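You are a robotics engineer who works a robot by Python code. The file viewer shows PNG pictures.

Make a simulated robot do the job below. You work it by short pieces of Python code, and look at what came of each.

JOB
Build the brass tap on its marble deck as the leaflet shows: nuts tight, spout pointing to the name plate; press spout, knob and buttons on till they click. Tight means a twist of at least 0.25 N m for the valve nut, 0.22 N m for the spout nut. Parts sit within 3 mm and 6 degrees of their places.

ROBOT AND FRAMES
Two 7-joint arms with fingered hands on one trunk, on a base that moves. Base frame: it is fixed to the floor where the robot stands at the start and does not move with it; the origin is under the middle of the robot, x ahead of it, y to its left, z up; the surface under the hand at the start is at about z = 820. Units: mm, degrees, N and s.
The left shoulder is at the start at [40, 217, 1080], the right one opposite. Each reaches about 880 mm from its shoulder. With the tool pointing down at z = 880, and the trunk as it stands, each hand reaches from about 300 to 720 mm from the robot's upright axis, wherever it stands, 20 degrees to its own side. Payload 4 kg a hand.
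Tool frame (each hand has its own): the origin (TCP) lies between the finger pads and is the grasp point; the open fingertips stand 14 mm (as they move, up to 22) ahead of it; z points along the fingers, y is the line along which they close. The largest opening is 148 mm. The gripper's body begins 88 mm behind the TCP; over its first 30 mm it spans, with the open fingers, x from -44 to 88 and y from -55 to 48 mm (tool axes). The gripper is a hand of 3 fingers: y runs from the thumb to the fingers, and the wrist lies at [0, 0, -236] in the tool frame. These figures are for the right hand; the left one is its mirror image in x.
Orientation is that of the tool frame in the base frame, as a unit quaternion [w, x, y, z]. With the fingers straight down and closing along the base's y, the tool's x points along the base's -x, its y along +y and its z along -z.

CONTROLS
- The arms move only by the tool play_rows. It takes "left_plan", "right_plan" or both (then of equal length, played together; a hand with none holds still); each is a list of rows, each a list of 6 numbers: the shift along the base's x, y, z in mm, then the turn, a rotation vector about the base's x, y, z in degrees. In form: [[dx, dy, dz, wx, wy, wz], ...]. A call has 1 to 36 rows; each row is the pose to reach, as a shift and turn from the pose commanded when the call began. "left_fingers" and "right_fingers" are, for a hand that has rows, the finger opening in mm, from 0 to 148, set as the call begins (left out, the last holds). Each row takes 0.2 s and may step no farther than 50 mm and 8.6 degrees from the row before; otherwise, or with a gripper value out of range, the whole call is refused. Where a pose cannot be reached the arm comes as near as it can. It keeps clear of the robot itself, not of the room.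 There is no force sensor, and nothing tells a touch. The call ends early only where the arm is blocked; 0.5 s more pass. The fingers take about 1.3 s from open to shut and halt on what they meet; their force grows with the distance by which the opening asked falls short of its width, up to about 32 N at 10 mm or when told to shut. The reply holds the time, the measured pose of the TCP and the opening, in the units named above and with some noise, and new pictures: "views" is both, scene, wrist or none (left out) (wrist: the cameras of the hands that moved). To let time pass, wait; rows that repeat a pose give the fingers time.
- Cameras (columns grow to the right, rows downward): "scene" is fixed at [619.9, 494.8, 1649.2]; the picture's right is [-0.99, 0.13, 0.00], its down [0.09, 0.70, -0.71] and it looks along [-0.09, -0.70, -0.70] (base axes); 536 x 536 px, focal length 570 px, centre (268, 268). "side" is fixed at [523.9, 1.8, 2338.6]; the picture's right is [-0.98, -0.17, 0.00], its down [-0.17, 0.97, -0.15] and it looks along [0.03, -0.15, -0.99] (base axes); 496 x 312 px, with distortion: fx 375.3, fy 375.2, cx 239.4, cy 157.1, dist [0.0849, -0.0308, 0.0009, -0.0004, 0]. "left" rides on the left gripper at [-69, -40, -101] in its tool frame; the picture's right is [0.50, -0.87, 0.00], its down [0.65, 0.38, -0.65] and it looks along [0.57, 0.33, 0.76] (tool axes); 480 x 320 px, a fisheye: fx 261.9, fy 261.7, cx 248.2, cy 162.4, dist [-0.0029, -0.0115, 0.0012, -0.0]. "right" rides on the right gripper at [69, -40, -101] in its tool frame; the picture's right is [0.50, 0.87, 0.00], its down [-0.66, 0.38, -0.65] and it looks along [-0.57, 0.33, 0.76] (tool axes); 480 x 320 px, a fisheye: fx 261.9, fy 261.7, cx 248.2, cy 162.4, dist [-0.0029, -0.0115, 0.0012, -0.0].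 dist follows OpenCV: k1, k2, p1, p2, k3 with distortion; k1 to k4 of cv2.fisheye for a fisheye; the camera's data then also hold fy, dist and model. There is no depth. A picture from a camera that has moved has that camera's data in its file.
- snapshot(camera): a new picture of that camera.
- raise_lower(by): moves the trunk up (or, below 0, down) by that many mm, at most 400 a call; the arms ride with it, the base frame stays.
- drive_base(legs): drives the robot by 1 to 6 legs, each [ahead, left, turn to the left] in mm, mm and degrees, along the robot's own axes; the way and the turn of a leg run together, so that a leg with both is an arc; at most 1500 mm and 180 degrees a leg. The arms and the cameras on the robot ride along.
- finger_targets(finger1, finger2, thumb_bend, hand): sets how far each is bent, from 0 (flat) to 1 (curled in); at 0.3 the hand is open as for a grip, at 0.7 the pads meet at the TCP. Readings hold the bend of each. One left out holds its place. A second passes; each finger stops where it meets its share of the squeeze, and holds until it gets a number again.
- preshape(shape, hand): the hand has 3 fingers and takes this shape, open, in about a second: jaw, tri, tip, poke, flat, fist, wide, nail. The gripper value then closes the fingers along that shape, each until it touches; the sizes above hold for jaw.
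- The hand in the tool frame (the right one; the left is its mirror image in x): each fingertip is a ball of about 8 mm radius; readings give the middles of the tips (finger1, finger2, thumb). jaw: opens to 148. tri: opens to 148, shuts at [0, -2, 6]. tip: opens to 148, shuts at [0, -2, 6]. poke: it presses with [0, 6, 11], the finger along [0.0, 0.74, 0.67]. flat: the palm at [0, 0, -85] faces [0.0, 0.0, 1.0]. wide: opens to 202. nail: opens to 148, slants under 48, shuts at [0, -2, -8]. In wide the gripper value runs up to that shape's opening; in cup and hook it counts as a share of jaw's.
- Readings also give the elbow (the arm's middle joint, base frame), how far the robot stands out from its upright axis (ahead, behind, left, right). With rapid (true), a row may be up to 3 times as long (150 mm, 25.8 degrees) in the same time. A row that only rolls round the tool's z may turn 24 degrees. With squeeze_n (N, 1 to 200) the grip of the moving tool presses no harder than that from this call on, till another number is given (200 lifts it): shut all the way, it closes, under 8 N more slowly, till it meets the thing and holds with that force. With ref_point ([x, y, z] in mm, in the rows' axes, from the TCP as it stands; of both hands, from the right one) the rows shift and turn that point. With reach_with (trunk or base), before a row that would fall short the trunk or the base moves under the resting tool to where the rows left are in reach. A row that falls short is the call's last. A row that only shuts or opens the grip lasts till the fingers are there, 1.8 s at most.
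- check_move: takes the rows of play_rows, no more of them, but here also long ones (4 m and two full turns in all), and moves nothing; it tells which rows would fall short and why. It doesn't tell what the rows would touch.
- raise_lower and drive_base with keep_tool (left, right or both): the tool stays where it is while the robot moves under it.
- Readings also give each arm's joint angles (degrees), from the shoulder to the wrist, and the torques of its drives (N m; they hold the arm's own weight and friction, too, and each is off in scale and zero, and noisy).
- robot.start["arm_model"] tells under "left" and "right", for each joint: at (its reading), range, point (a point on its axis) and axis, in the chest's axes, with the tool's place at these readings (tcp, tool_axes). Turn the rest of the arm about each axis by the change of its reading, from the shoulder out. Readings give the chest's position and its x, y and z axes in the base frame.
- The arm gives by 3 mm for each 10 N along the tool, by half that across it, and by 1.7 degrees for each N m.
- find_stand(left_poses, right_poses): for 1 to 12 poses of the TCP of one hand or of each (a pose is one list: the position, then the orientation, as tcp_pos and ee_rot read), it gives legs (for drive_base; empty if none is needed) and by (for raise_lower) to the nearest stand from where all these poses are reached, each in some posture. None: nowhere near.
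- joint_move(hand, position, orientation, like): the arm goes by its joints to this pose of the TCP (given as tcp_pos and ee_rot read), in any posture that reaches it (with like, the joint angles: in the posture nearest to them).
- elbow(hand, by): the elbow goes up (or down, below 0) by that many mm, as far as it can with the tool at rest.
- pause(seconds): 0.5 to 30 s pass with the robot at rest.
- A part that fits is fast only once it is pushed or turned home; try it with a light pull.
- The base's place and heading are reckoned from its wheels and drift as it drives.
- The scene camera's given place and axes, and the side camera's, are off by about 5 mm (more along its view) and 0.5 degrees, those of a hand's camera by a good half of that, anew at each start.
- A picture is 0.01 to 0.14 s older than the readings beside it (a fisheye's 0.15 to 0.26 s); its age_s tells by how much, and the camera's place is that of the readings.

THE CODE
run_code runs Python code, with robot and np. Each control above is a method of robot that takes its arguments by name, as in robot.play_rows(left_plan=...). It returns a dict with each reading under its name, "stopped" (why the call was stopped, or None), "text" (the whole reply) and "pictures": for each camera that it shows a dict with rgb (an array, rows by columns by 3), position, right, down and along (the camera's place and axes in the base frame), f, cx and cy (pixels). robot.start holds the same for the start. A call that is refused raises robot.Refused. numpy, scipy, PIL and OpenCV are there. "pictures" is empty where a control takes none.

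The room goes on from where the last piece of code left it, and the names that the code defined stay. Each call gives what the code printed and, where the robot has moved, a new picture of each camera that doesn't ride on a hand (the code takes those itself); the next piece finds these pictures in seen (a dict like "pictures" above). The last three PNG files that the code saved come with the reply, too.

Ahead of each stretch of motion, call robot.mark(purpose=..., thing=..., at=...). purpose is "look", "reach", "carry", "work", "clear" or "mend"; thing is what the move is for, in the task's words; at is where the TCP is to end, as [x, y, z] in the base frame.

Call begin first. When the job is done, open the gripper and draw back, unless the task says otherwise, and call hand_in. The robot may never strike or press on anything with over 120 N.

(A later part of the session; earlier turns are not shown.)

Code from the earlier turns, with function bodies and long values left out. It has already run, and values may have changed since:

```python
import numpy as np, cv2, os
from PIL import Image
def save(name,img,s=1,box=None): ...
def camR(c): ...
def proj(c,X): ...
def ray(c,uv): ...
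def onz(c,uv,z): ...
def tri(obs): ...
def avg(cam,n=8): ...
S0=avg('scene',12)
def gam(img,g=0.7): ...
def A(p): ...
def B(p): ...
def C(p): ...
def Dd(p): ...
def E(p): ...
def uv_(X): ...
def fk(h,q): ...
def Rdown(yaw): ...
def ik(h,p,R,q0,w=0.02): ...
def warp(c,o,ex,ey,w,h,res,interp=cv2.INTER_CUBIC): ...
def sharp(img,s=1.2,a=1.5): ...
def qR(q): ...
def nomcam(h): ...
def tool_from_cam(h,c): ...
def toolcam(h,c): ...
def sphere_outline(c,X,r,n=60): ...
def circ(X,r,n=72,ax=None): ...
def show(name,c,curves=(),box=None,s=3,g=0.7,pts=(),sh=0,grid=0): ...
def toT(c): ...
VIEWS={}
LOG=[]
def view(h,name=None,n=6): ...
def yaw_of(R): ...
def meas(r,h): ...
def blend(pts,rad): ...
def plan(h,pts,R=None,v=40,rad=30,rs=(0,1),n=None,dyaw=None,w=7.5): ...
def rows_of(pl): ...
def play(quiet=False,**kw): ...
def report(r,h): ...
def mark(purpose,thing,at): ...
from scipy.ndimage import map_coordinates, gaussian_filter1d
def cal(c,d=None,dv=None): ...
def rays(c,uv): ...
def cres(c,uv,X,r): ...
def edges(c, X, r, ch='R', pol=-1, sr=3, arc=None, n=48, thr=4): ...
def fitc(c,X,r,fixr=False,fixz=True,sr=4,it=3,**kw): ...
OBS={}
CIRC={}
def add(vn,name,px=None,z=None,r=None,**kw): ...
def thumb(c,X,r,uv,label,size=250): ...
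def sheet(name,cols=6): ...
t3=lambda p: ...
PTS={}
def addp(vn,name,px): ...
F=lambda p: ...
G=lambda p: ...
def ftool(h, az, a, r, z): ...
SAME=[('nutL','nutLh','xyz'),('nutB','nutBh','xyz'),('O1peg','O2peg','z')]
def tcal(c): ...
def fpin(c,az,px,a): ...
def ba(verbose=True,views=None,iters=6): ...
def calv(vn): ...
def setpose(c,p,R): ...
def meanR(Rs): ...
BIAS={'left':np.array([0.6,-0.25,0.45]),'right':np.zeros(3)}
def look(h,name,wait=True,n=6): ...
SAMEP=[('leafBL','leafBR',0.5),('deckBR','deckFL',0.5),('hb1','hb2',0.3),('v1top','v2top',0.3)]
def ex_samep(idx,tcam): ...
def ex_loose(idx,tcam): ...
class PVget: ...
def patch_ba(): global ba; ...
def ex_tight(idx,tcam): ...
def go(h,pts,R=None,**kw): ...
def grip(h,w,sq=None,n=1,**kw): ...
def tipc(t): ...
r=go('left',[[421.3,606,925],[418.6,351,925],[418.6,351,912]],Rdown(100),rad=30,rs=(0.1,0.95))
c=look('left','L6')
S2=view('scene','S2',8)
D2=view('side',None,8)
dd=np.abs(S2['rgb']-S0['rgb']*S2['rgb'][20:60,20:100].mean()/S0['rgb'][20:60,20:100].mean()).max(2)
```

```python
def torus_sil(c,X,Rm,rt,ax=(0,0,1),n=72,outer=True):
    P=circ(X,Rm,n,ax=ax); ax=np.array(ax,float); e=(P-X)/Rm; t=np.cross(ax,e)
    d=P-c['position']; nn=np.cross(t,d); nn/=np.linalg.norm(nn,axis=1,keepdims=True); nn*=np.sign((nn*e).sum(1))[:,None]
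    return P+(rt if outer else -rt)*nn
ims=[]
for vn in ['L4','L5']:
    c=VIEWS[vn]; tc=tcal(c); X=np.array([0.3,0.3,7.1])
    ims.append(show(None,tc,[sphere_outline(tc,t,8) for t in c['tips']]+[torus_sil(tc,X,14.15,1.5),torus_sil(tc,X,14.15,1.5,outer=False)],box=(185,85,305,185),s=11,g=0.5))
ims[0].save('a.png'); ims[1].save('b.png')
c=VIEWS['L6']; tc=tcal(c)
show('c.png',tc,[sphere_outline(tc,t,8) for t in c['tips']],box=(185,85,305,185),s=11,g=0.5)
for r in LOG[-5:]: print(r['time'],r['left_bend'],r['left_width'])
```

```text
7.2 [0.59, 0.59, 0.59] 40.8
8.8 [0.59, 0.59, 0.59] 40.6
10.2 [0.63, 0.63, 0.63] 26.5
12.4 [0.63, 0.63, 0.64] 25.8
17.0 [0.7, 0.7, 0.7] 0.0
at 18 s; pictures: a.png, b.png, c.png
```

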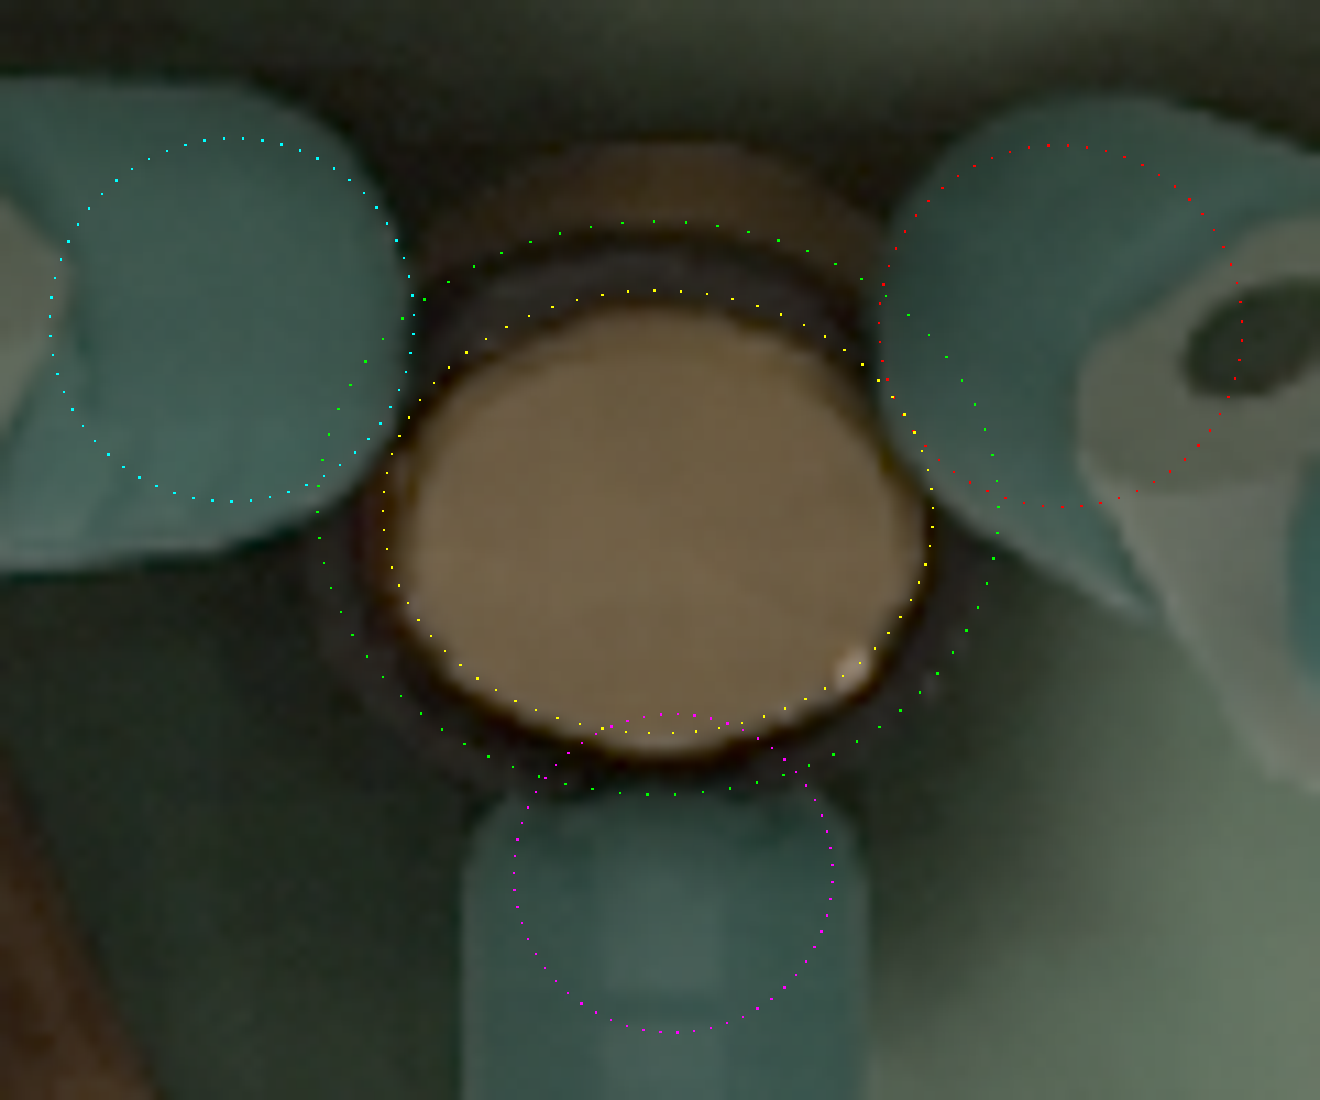

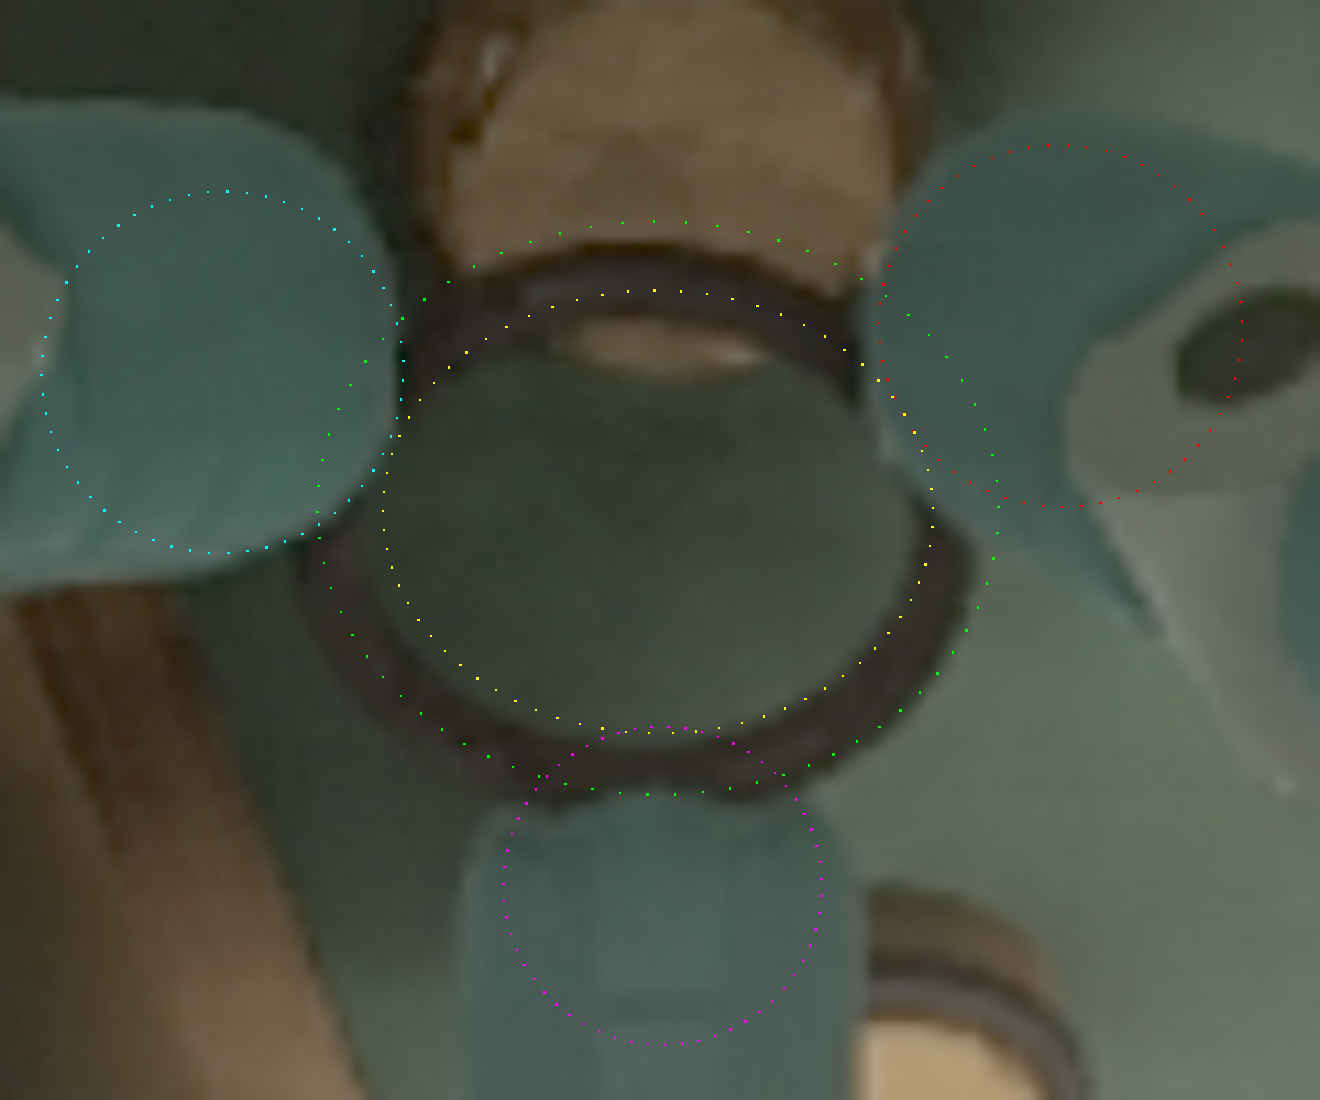

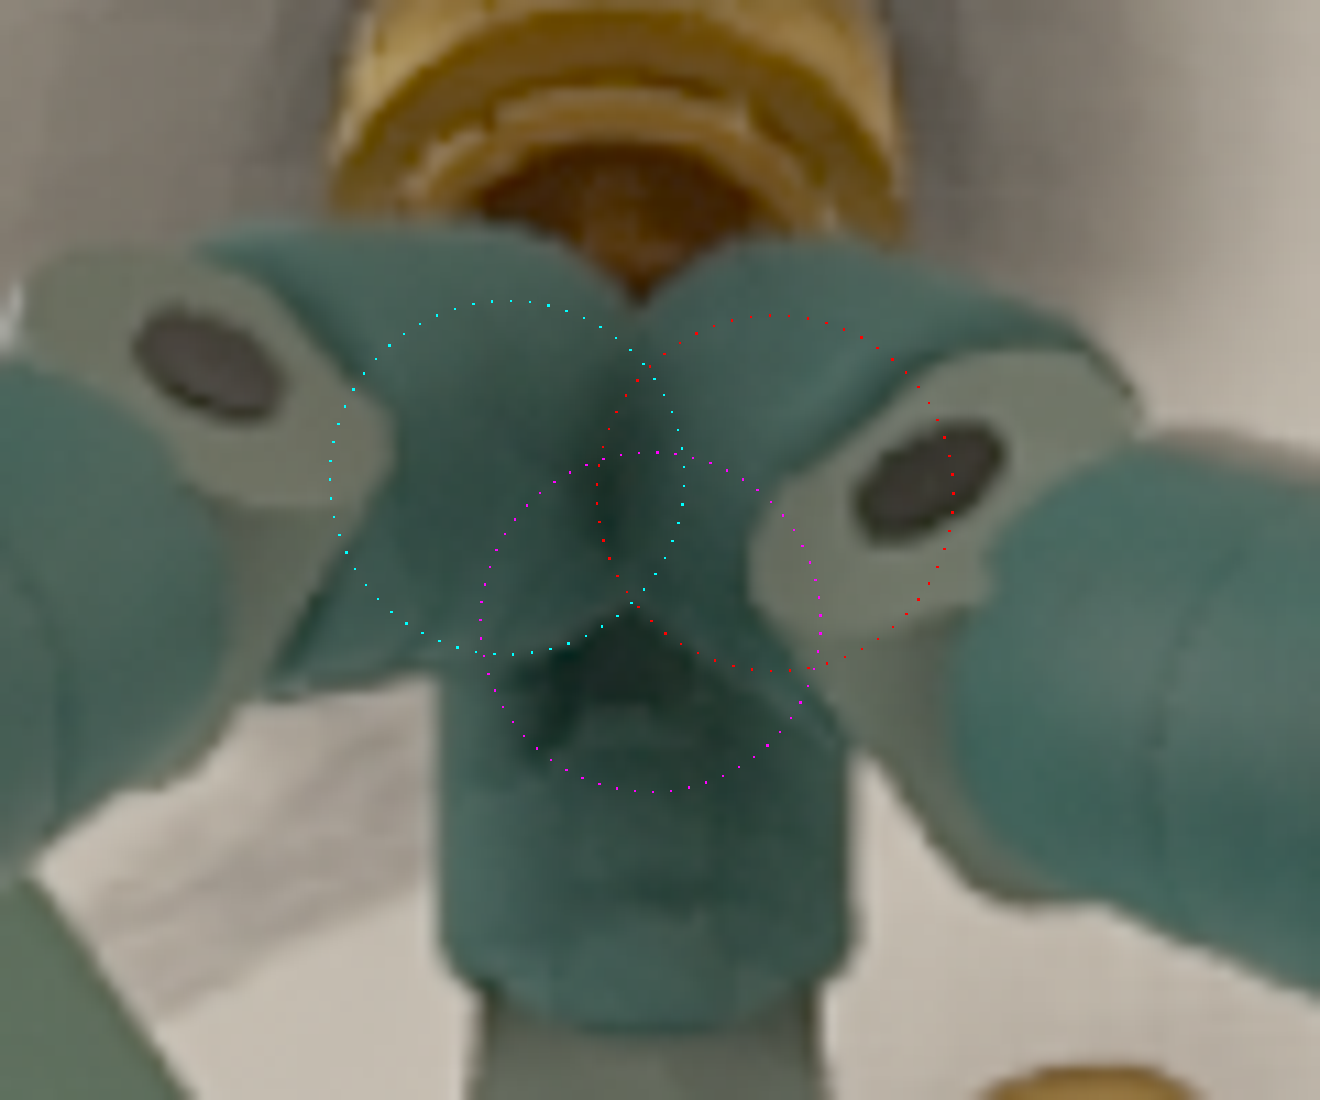

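```python
mark('mend','valve seal ring',[422,550,860])
r=grip('left',44)
c=look('left','L7')
show('a.png',cal(c),[circ(PTS['bodyLh'],11)],pts=[PTS[k] for k in ['risertop','guideh','deckFL','deckBR']])
show('b.png',cal(c),[],box=(200,60,290,145),s=14,g=0.6)
```

```text
t=18.5 left p=[419.  350.7 911.9] err=[ 1.  -0.6  0.4] yaw=99.9 rerr=[ 0.09 -0.13 -0.13] w=42.8 q=[88.5, 24.3, -74.1, 119.0, -131.9, 131.3, 56.8]
   tips=[[-24.9, 14.8, 5.7], [26.2, 15.1, 6.4], [-0.2, -29.9, 6.9]] tq=[16.99, 0.08, 7.53, -0.68, -0.05, 0.08, 0.17]
L7 tcp [418.28 349.84 912.63] err [ 0.28 -1.51  1.08] rerr [ 0.15 -0.09 -0.05] read-cam [ 0.29  1.49 -0.96] w 43.2
at 19 s; pictures: scene, side, a.png, b.png
```

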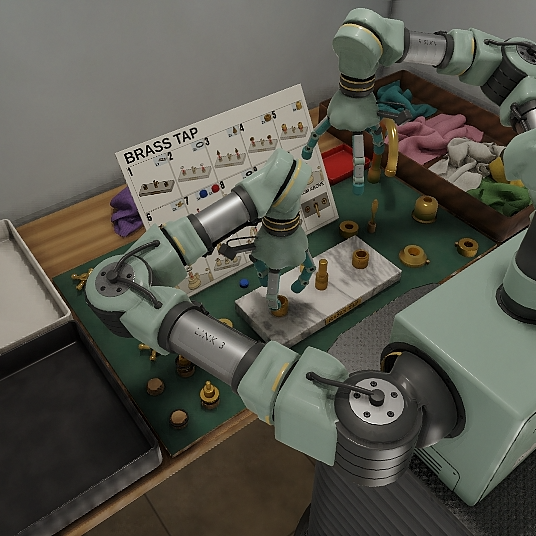

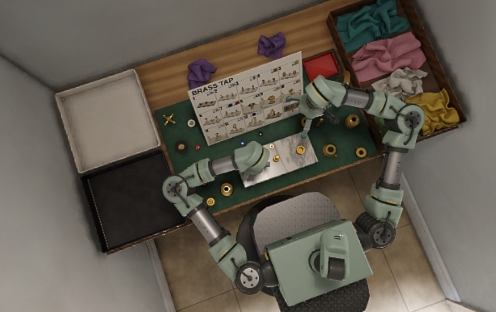

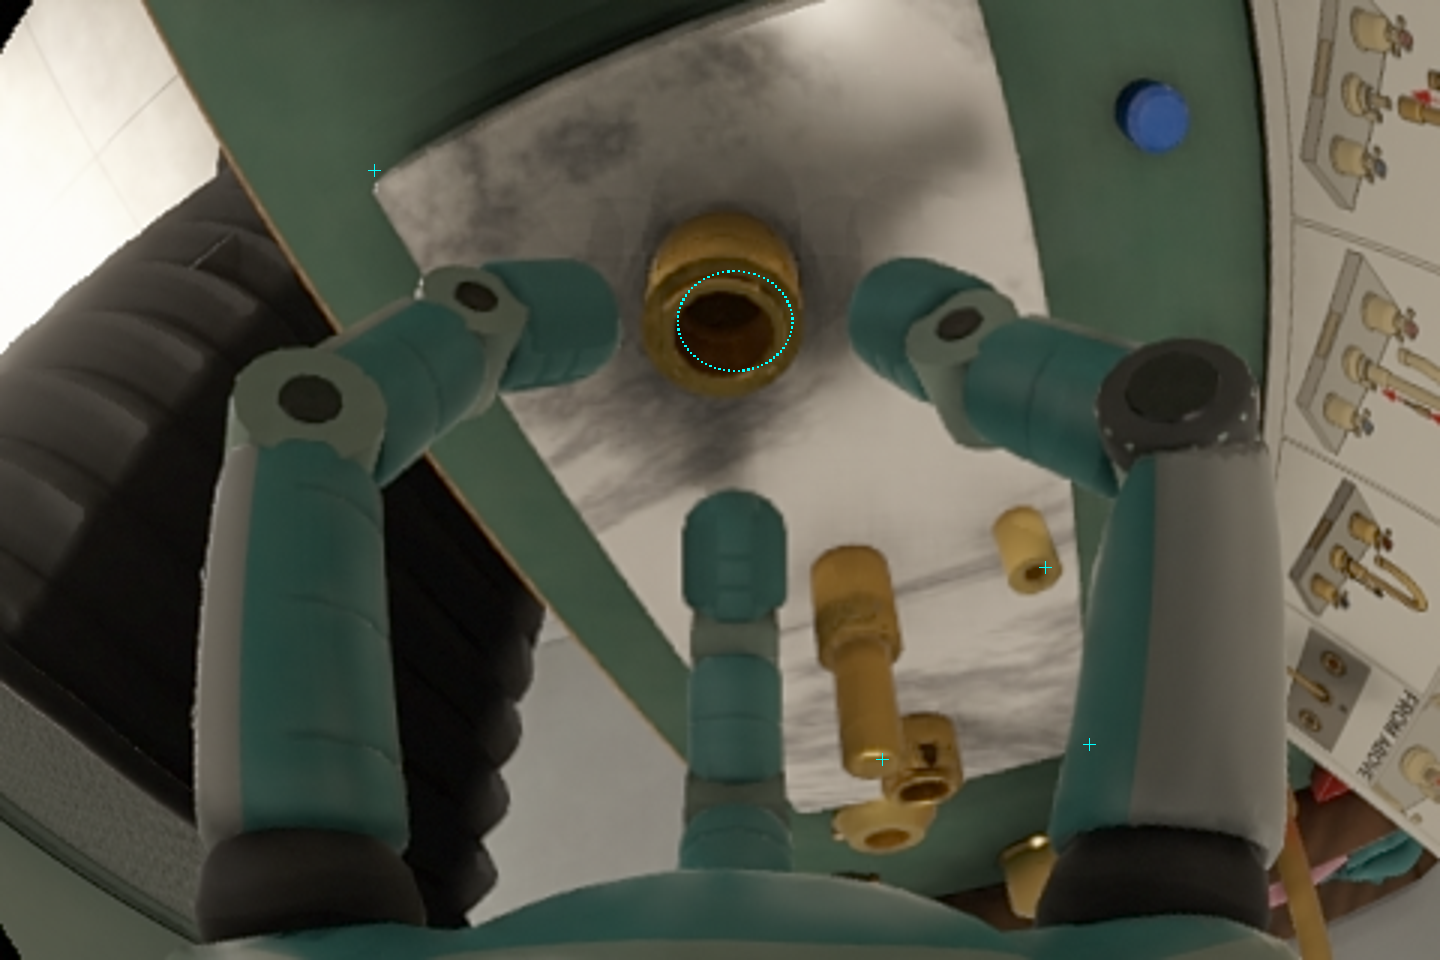

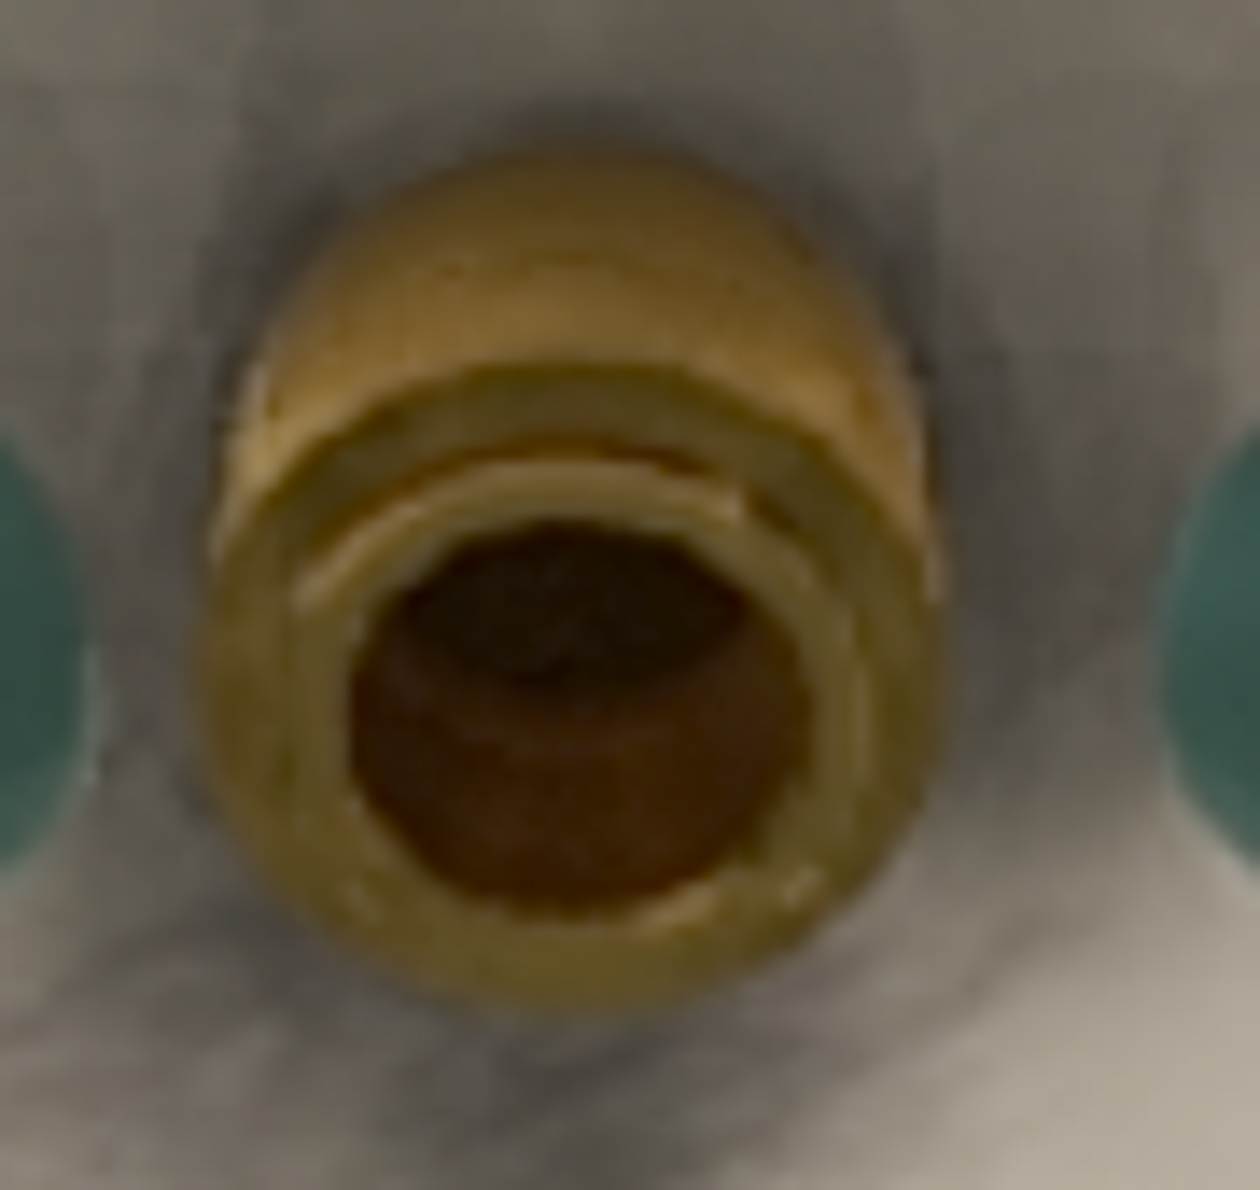

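```python
c=VIEWS['L7']
ims=[show(None,c,box=b,s=12,g=0.7) for b in [(270,235,330,295),(320,160,380,220),(355,10,415,70),(100,35,160,95),(385,200,445,260)]]
ims[4]=show(None,VIEWS['L6'],box=(385,200,445,260),s=12)
ims.append(show(None,VIEWS['S1'],box=(260,285,300,325),s=18))
im=Image.new('RGB',(720*3,1440))
for i,t in enumerate(ims): im.paste(t,(720*(i%3),720*(i//3)))
im.resize((1440,960)).save('a.png')
add('L7','bLbore',(200+582/14,60+720/14),882,9.5,pol=1,ch='G',sr=3)
add('L7','bLsh',(200+572/14,60+690/14),879.5,15.3,ch='RB',arc=(60,300),sr=3)
add('L5','O1peg',arc=(-80,80),fixr=True,sr=2); add('L5','O2peg',arc=(-150,0),fixr=True,sr=3); add('L5','v1fl',arc=(-100,10),fixr=True,sr=3)
add('L4','O1peg',sr=2)
sheet('b.png')
```

```text
L7 bLbore [415.55 349.17 882.  ] 9.7 47 0.29
L7 bLsh [415.2  349.33 879.5 ] 16.13 29 0.26
L5 O1peg [421.34 609.27 840.23] 11.75 20 0.48
L5 O2peg [344.14 608.82 840.19] 11.72 21 0.17
L5 v1fl [422.18 549.94 851.71] 15.32 15 0.08
L4 O1peg [421.47 610.18 840.23] 11.86 37 0.31
at 19 s; pictures: a.png, b.png
```

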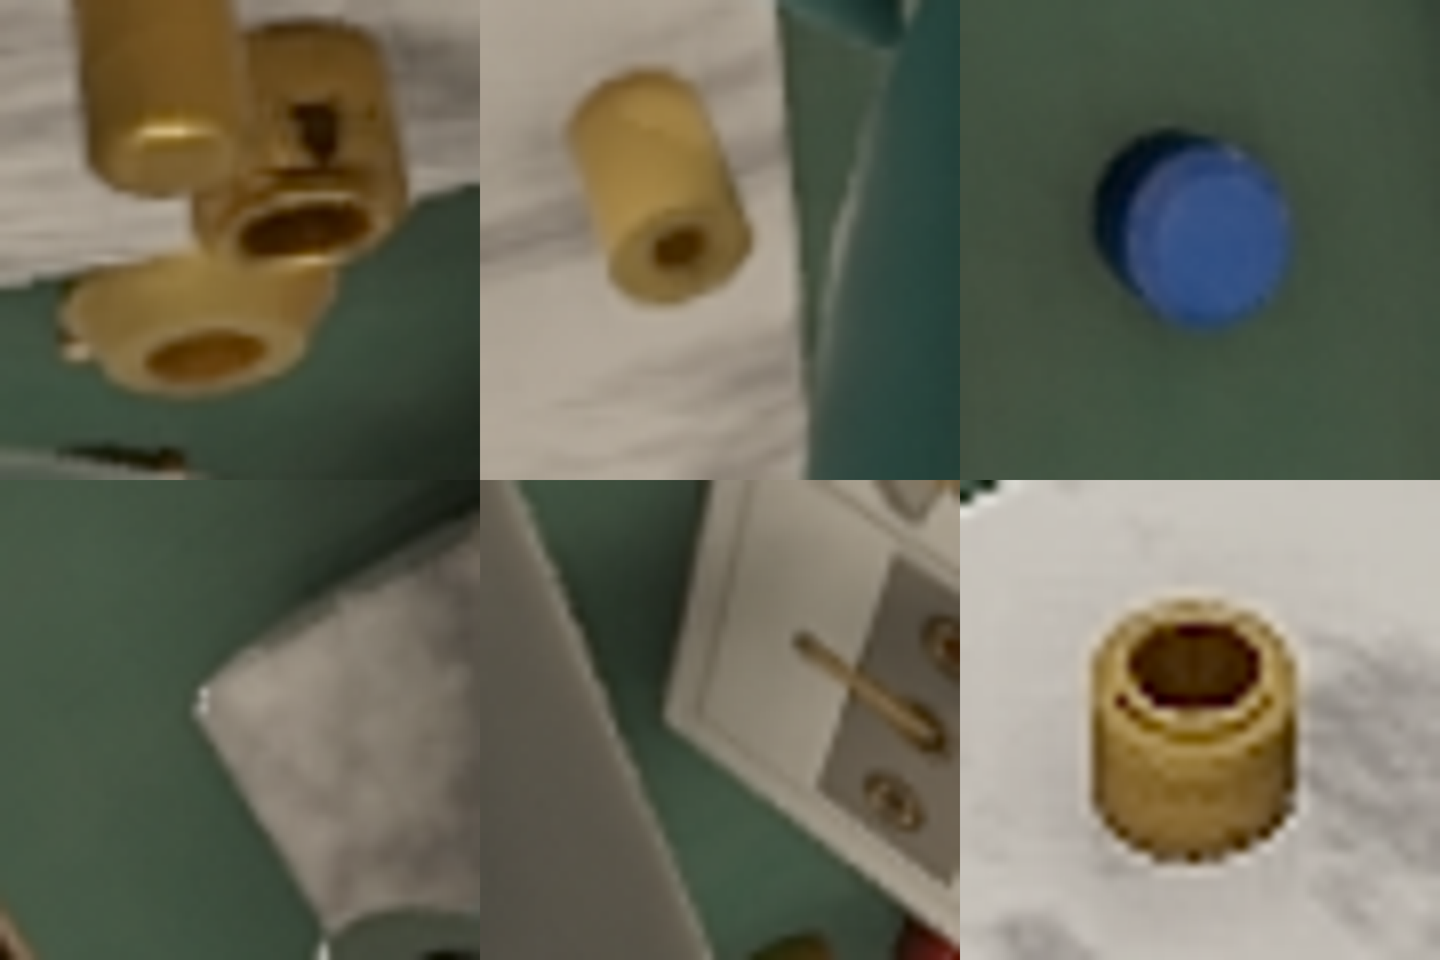

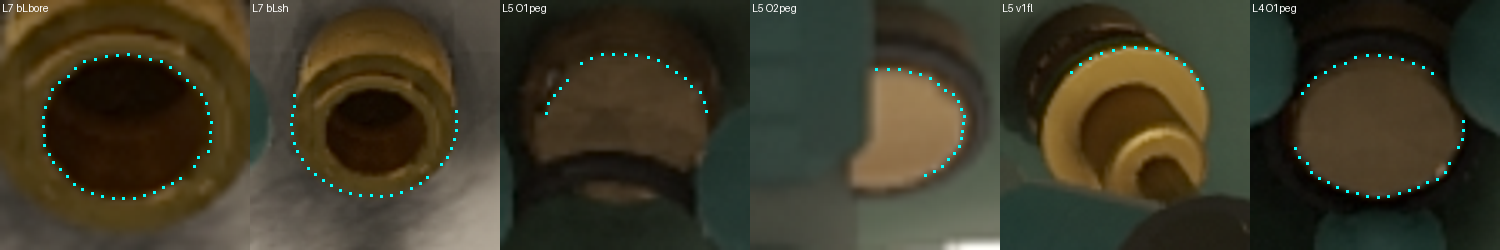

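```python
del OBS[('L5','O1peg')]
addp('L7','risertop',(270+168/8,235+161/8)); addp('L7','bodyRh',(270+305/8,235+230/8)); addp('L7','flangeh',(270+207/8,235+357/8))
addp('L7','guideh',(320+(679-480)/8,160+246/8)); addp('L7','bluec',(355+(1212-960)/8,10+240/8)); addp('L7','deckFL',(100+196/8,35+(706-480)/8))
addp('L7','leafBR',(385+(665-480)/8,200+(721-480)/8)); addp('L7','bodyLh',proj(cal('L7'),CIRC['bLbore'][:3]))
addp('S1','bodyLh',(260+(1194-960)/12,285+(666-480)/12)); addp('S0','bodyRh',B((497,1003))); addp('S0','flangeh',B((868,990)))
SAMEP+= [('bodyLh','bodyRh',0.2),('bodyLh','bLbore',0.1)]; SAME.append(('bLbore','bLsh','xy'))
ba()
```

```text
left [ 1.38  4.97  1.64  0.13 -0.18 -0.26] [0.43 0.61 0.84 0.12 0.13 0.12]
right [-1.09  0.31  0.88 -0.61 -0.2   0.02] [0.52 0.73 0.89 0.22 0.17 0.14]
scene [ 8.6  -5.39 -3.29  0.16  0.77  0.59] [3.2  4.54 2.09 0.24 0.16 0.15]
O1peg [422.08 609.63 841.21  11.81] [0.57 0.4  1.03 0.06]
O2peg [344.34 608.67 841.13  11.75] [0.72 0.45 1.03 0.08]
bLbore [416.82 350.38 883.27   9.62] [0.49 0.62 1.18 0.09]
bLsh [416.62 350.46 881.07  15.94] [0.49 0.64 1.26 0.15]
blackpeg [593.64 591.58 842.05  11.16] [0.54 0.53 1.23 0.11]
nutB [524.62  79.27 845.27  20.26] [0.81 0.71 1.54 0.14]
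nutBh [524.7   79.17 845.31   8.79] [0.81 0.71 1.54 0.11]
nutL [458.61 449.08 841.59  17.69] [0.46 0.4  1.03 0.09]
nutLh [458.49 448.93 841.87   7.99] [0.46 0.4  1.03 0.08]
red [572.8  530.12 837.08   8.81] [0.5  0.45 1.18 0.11]
v1fl [422.54 549.66 852.6   15.34] [0.52 0.37 1.02 0.09]
bluec [530.53 351.18 836.78] [0.76 0.69 1.26]
bodyLh [416.95 350.32 883.27] [0.56 0.67 1.17]
bodyRh [419.03 148.06 883.28] [0.91 1.59 1.18]
deckBR [488.44  95.52 855.21] [0.91 0.86 1.36]
deckFL [351.75 402.04 855.29] [0.79 0.66 1.3 ]
flangeh [383.88  27.5  848.37] [1.19 2.3  1.84]
guideh [469.81 249.63 875.86] [0.66 0.8  1.14]
hb1 [469.   587.18 844.68] [0.57 0.44 1.29]
hb2 [472.87 552.78 844.65] [0.55 0.48 1.29]
leafBL [562.15 486.85 834.31] [0.81 0.76 1.49]
leafBR [568.88  66.29 834.31] [1.05 1.02 1.47]
risertop [417.42 248.96 922.17] [0.61 0.78 1.04]
v1top [423.07 549.08 882.89] [0.69 0.52 1.16]
v2top [345.77 548.71 882.89] [0.93 0.59 1.16]
dv L1 [ 0.29  0.11 -0.1  -0.02  0.06  0.02]
dv L2 [ 0.16  0.11 -0.99 -0.01 -0.06  0.08]
dv L3 [ 0.05 -0.25  0.34  0.05 -0.02  0.02]
dv L4 [-0.41 -0.16 -0.3   0.02 -0.   -0.01]
dv L5 [-0.07  0.13  0.17 -0.02 -0.04 -0.02]
dv L7 [ 0.54  0.21 -0.1  -0.01  0.05 -0.02]
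dv R1 [-0.4  -0.03  0.02  0.01 -0.05 -0.03]
pins [  9.9  76.6 -19.2  11.   64.8 -50.5] cost 238.7
big ('tip', 'right', 0) [1.8]
at 19 s; pictures: none, as the robot has not moved
```

```python
BIAS['left']=np.array([0.6,-0.5,0.5])
mark('mend','valve seal ring',[422.5,549.7,900])
r=go('left',[[420,500,915],[422.5,549.7,902]],rad=50)
c=look('left','L8')
show('a.png',cal(c),[circ(CIRC['v1fl'][:3],CIRC['v1fl'][3])],pts=[PTS[k] for k in ['v1top','v2top','hb1','hb2']])
show('b.png',cal(c),[circ(CIRC['v1fl'][:3],CIRC['v1fl'][3])],box=(195,55,295,165),s=11,g=0.55)
```

```text
t=21.6 left p=[421.8 550.8 902.5] err=[-0.1  0.6  1. ] yaw=99.9 rerr=[ 0.11 -0.02 -0.13] w=43.2 q=[88.9, 57.2, -75.8, 123.8, -128.2, 126.6, 31.7]
   tips=[[-25.5, 15.6, 5.1], [26.2, 15.1, 6.4], [-0.2, -29.9, 6.9]] tq=[13.67, 0.03, 7.57, -0.99, -0.09, 0.14, 0.21]
L8 tcp [422.3  549.55 902.29] err [ 0.4  -0.65  0.79] rerr [ 0.05 -0.08 -0.06] read-cam [-1.52  1.98  0.77] w 43.2
at 22 s; pictures: scene, side, a.png, b.png
```

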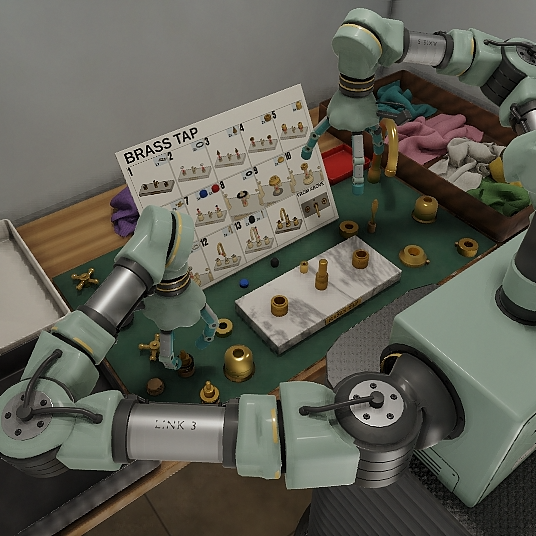

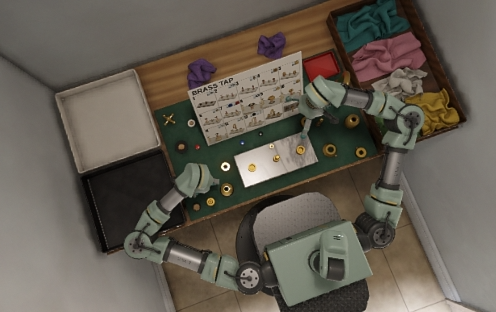

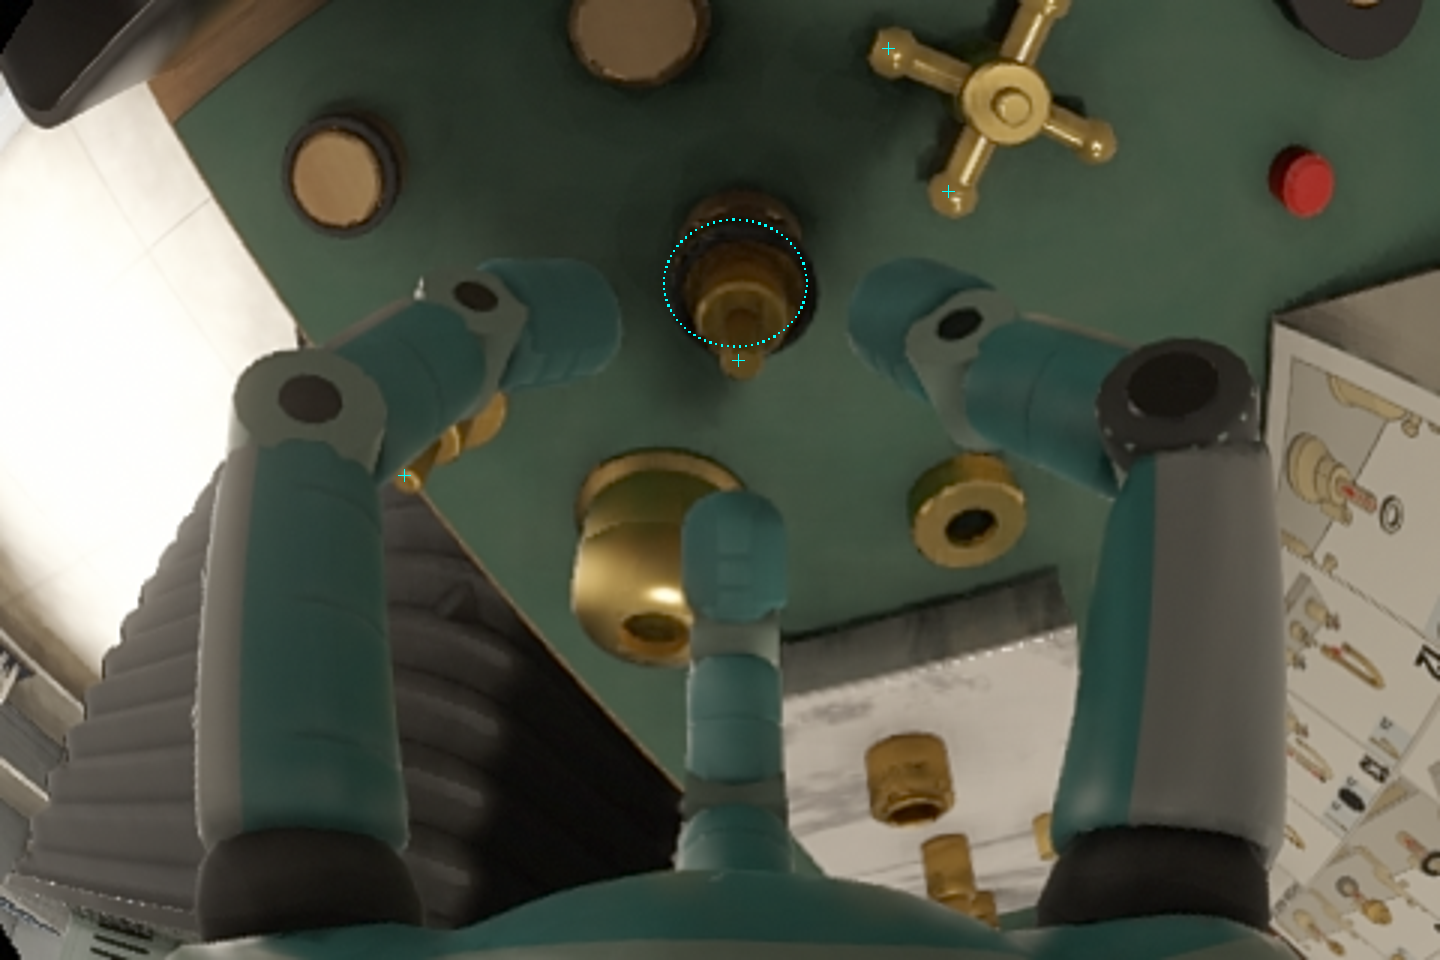

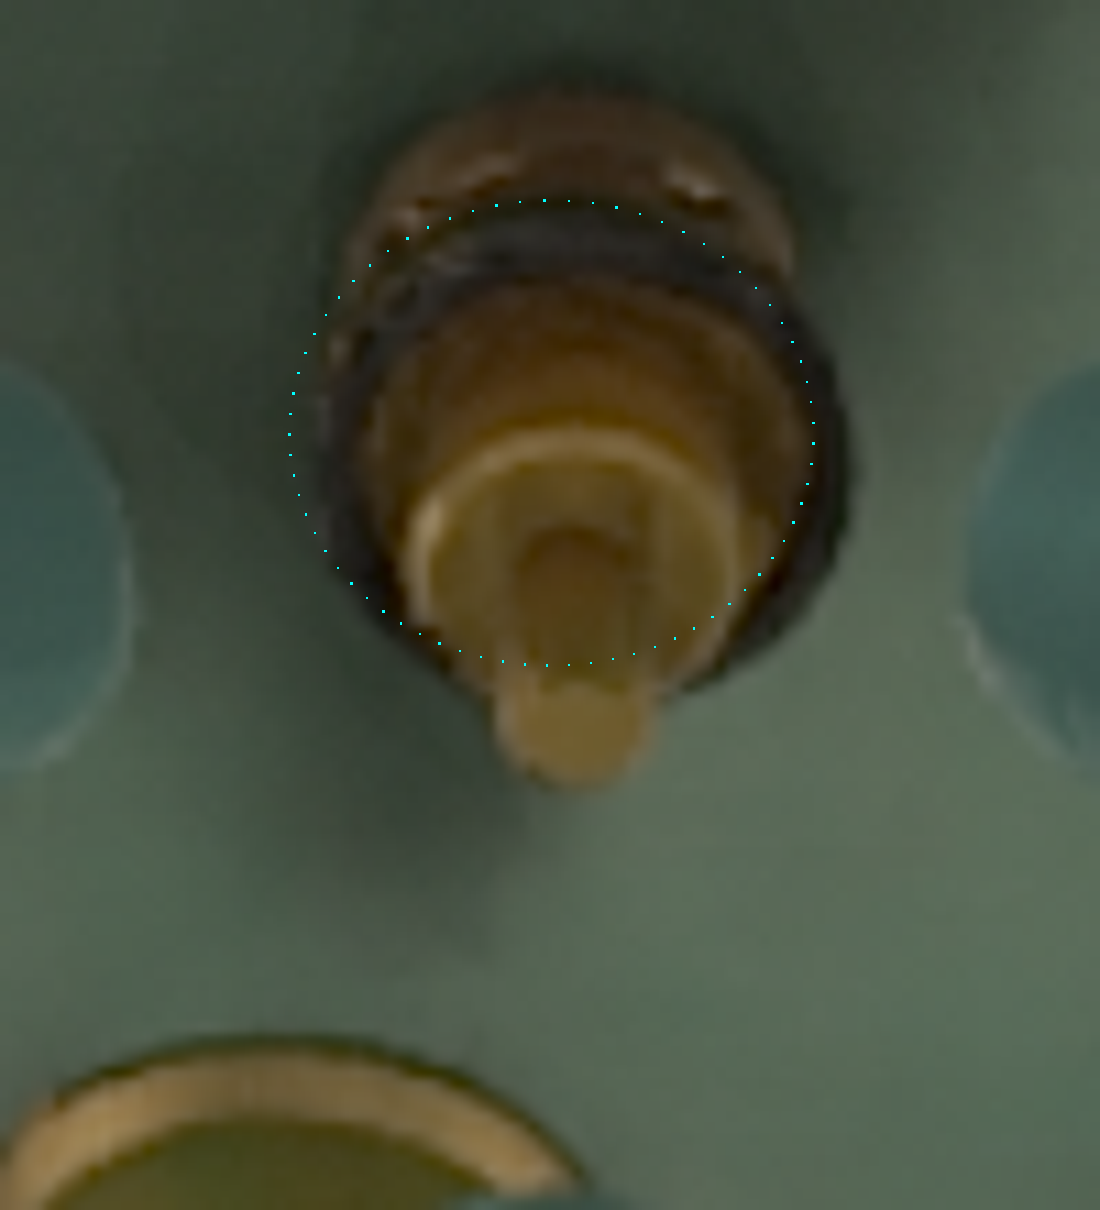

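```python
add('L8','O2peg',t3((338,178)),sr=3); add('L8','O1peg',t3((637,22)),arc=(90,270),fixr=True,sr=3); add('L8','nutL',t3((970,526)),sr=3,arc=(60,300)); add('L8','nutLh',t3((970,526)),pol=1,sr=3); add('L8','red',t3((1307,185)),ch='R',sr=3)
addp('L8','hb1',t3((891,53))); addp('L8','hb2',t3((953,194))); addp('L8','v1top',(195+578/11,55+730/11)); addp('L8','leafBL',t3((1274,318)))
sheet('a.png')
ba(verbose=['O1peg','O2peg','v1fl','v1top','bLbore','bLsh','nutL','L8','L7','L3','L4','L5','hb1'])
c=calv('L8'); X=CIRC['v1fl'][:3]; Xr=X+[0,0,1.5]
show('b.png',c,[circ(X,CIRC['v1fl'][3]),torus_sil(c,Xr,14.15,1.5),torus_sil(c,Xr,14.15,1.5,outer=False)],box=(210,55,285,135),s=14,g=0.45)
show('c.png',c,[],box=(280,0,380,80),s=12,g=0.6)
```

```text
L8 O2peg [345.01 607.38 841.13] 11.6 45 0.25
L8 O1peg [422.65 608.48 841.21] 11.81 17 0.36
L8 nutL [459.53 448.31 841.59] 17.37 32 0.31
L8 nutLh [459.29 447.73 841.87] 8.09 41 0.1
L8 red [573.83 528.79 837.08] 9.01 48 0.12
left [ 1.72  4.79  0.98  0.14 -0.08 -0.26] [0.37 0.57 0.75 0.08 0.11 0.11]
right [-1.09 -0.1   0.4  -0.47 -0.2  -0.  ] [0.52 0.7  0.84 0.21 0.17 0.14]
scene [ 9.92 -3.7  -2.26  0.05  0.84  0.46] [2.76 3.82 2.   0.2  0.14 0.12]
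O1peg [422.65 609.38 841.6   11.79] [0.41 0.33 0.97 0.05]
O2peg [344.91 608.45 841.5   11.7 ] [0.54 0.39 0.97 0.06]
bLbore [417.13 350.66 883.56   9.62] [0.46 0.59 1.14 0.09]
bLsh [416.93 350.74 881.36  15.95] [0.47 0.6  1.22 0.15]
nutL [459.13 448.93 841.82  17.58] [0.36 0.36 0.97 0.07]
v1fl [423.08 549.4  852.93  15.33] [0.38 0.31 0.97 0.09]
hb1 [469.42 586.87 844.87] [0.41 0.36 1.13]
v1top [423.45 548.74 883.08] [0.46 0.45 1.07]
dv L3 [ 0.08 -0.27  0.35  0.06 -0.02 -0.  ]
dv L4 [-0.42 -0.19 -0.37  0.02  0.   -0.01]
dv L5 [-0.02  0.07  0.19 -0.02 -0.04 -0.03]
dv L7 [ 0.58  0.08 -0.11 -0.    0.07 -0.02]
dv L8 [-0.11  0.33  0.16 -0.02 -0.03  0.06]
pins [ 10.   77.  -19.   11.   65.2 -50.3] cost 293.1
big ('L1', 'leafBL') [-2.2 -0.2]
big ('tip', 'right', 0) [2.1]
big ('tip', 'left', 0) [2.]
big ('same', 'nutL', 'nutLh') [ 0.9  1.4 -2.5]
at 22 s; pictures: a.png, b.png, c.png
```

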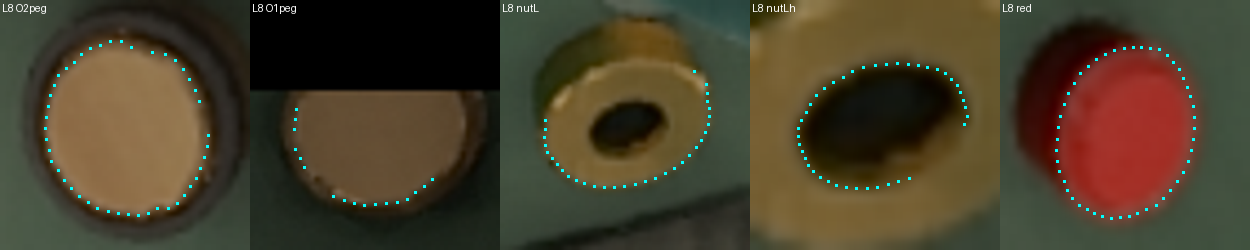

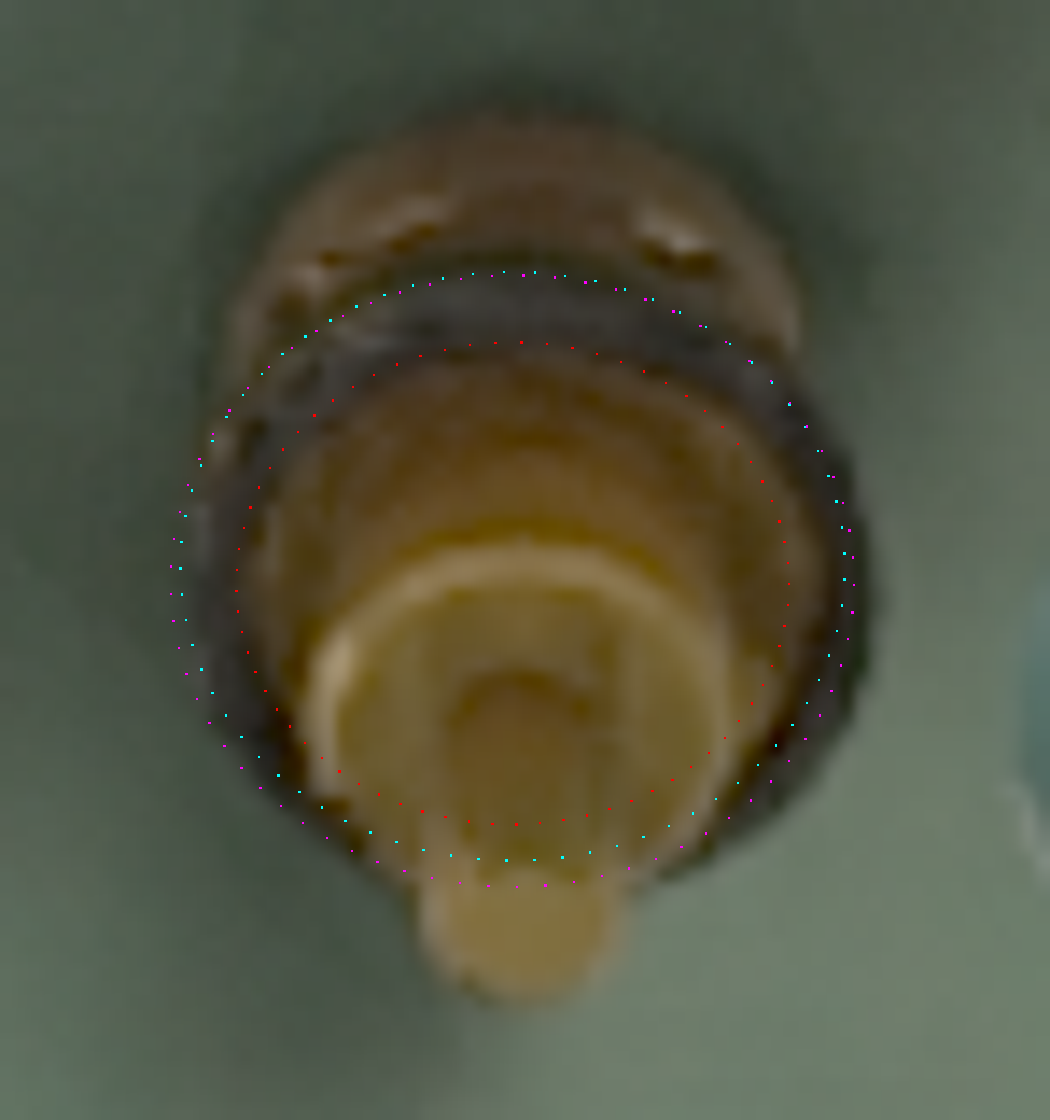

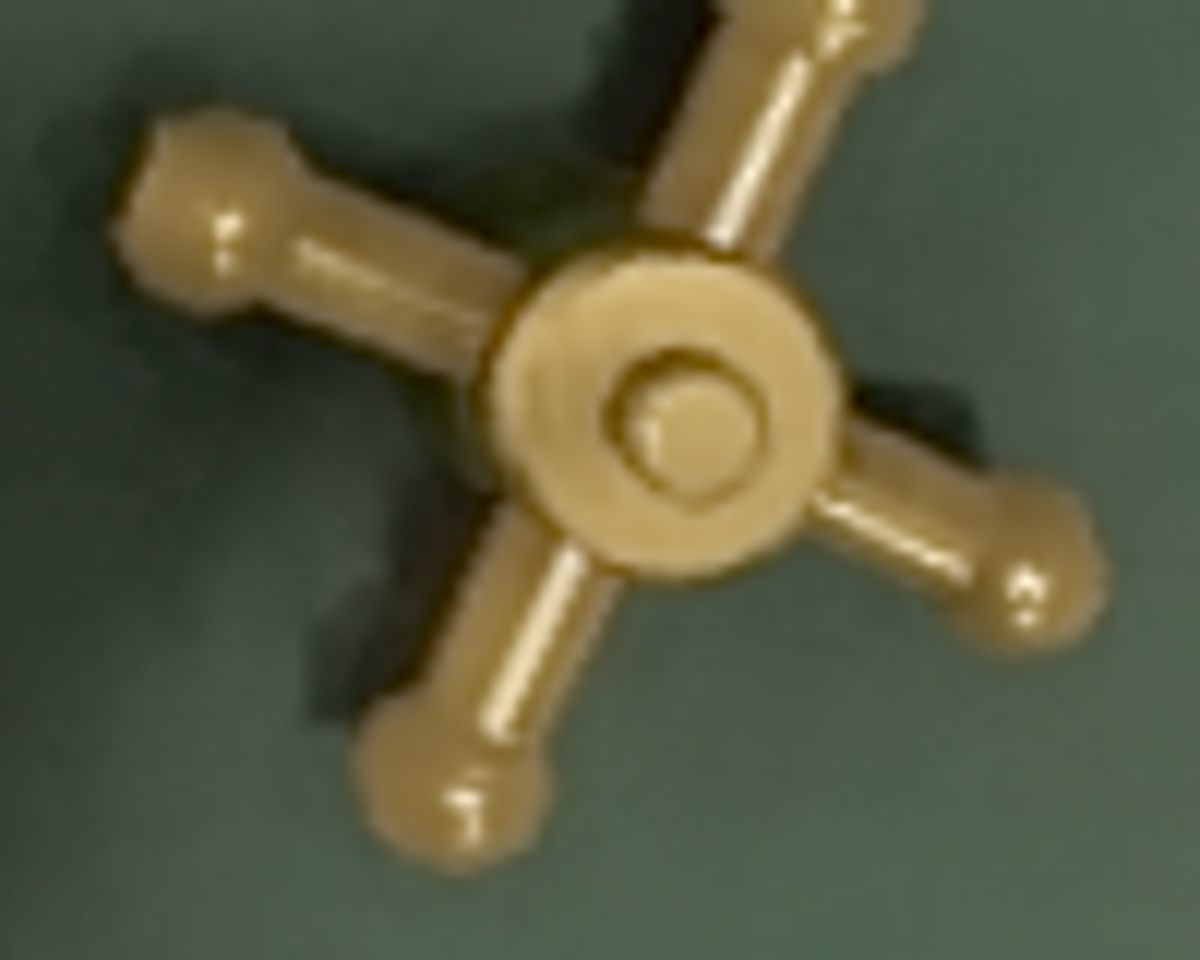

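```python
def far_top(vn,guess):
    c=VIEWS[vn]; u0=guess[0]; vs=np.arange(guess[1]-4,guess[1]+4,0.1); pr=0
    for du in (-1.5,0,1.5):
        pr=pr+np.stack([map_coordinates(c['rgb'][...,k],[vs-.5,np.full_like(vs,u0+du-.5)],order=1) for k in range(3)],1)
    g=np.linalg.norm(gaussian_filter1d(pr,6,axis=0,order=1),axis=1); return np.array([u0,vs[np.argmax(g)]])
VIEWS['L1']['tips']=np.array(robot.start['left_fingertips']); VIEWS['R1']['tips']=np.array(robot.start['right_fingertips']); VIEWS['L2']['tips']=np.array(LOG[0]['left_fingertips'])
FAR=[]
for vn,g in [('L1',(738,653)),('L2',(735,499)),('L3',(735,483)),('L7',(735,490)),('L8',(735,490)),('R1',(746,680))]:
    uv=far_top(vn,t3(g)); tc=tcal(vn); d=ray(tc,uv); e=VIEWS[vn]['tips'][1]-tc['position']
    FAR.append((vn,uv)); print(vn,uv*3,np.linalg.norm(e-d*(e@d)),VIEWS[vn]['tips'][1])
c=VIEWS['L8']; tc=tcal(c)
show('a.png',tc,[sphere_outline(tc,t,8) for t in c['tips']],box=(130,70,350,230),s=6)
tc=tcal('L1'); ims=[show(None,tc,[sphere_outline(tc,t,8) for t in VIEWS['L1']['tips']],box=b,s=8) for b in [(55,40,120,105),(370,40,435,105),(215,205,280,270)]]
im=Image.new('RGB',(1560,520))
for i,t in enumerate(ims): im.paste(t,(520*i,0))
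im.save('b.png')
cs=cal('S2'); c6=VIEWS['L6']
show('c.png',cs,[sphere_outline(cs,c6['tp']+c6['tR']@t,8) for t in c6['tips']]+[circ(CIRC['bLsh'][:3],16)],box=(255,265,315,320),s=18)
```

```text
L1 [738.  651.2] 8.770405233294698 [71.8 40.8  5.5]
L2 [735.  491.5] 8.712814302992799 [27.3 16.3  6.2]
L3 [735. 483.] 7.715246206428087 [23.8 14.6  5.8]
L7 [735.  489.7] 7.74641250498733 [26.2 15.1  6.4]
L8 [735. 490.] 7.688181232134851 [26.2 15.1  6.4]
R1 [746.  678.2] 8.064801059647552 [-71.5  40.7   6.2]
at 22 s; pictures: a.png, b.png, c.png
```

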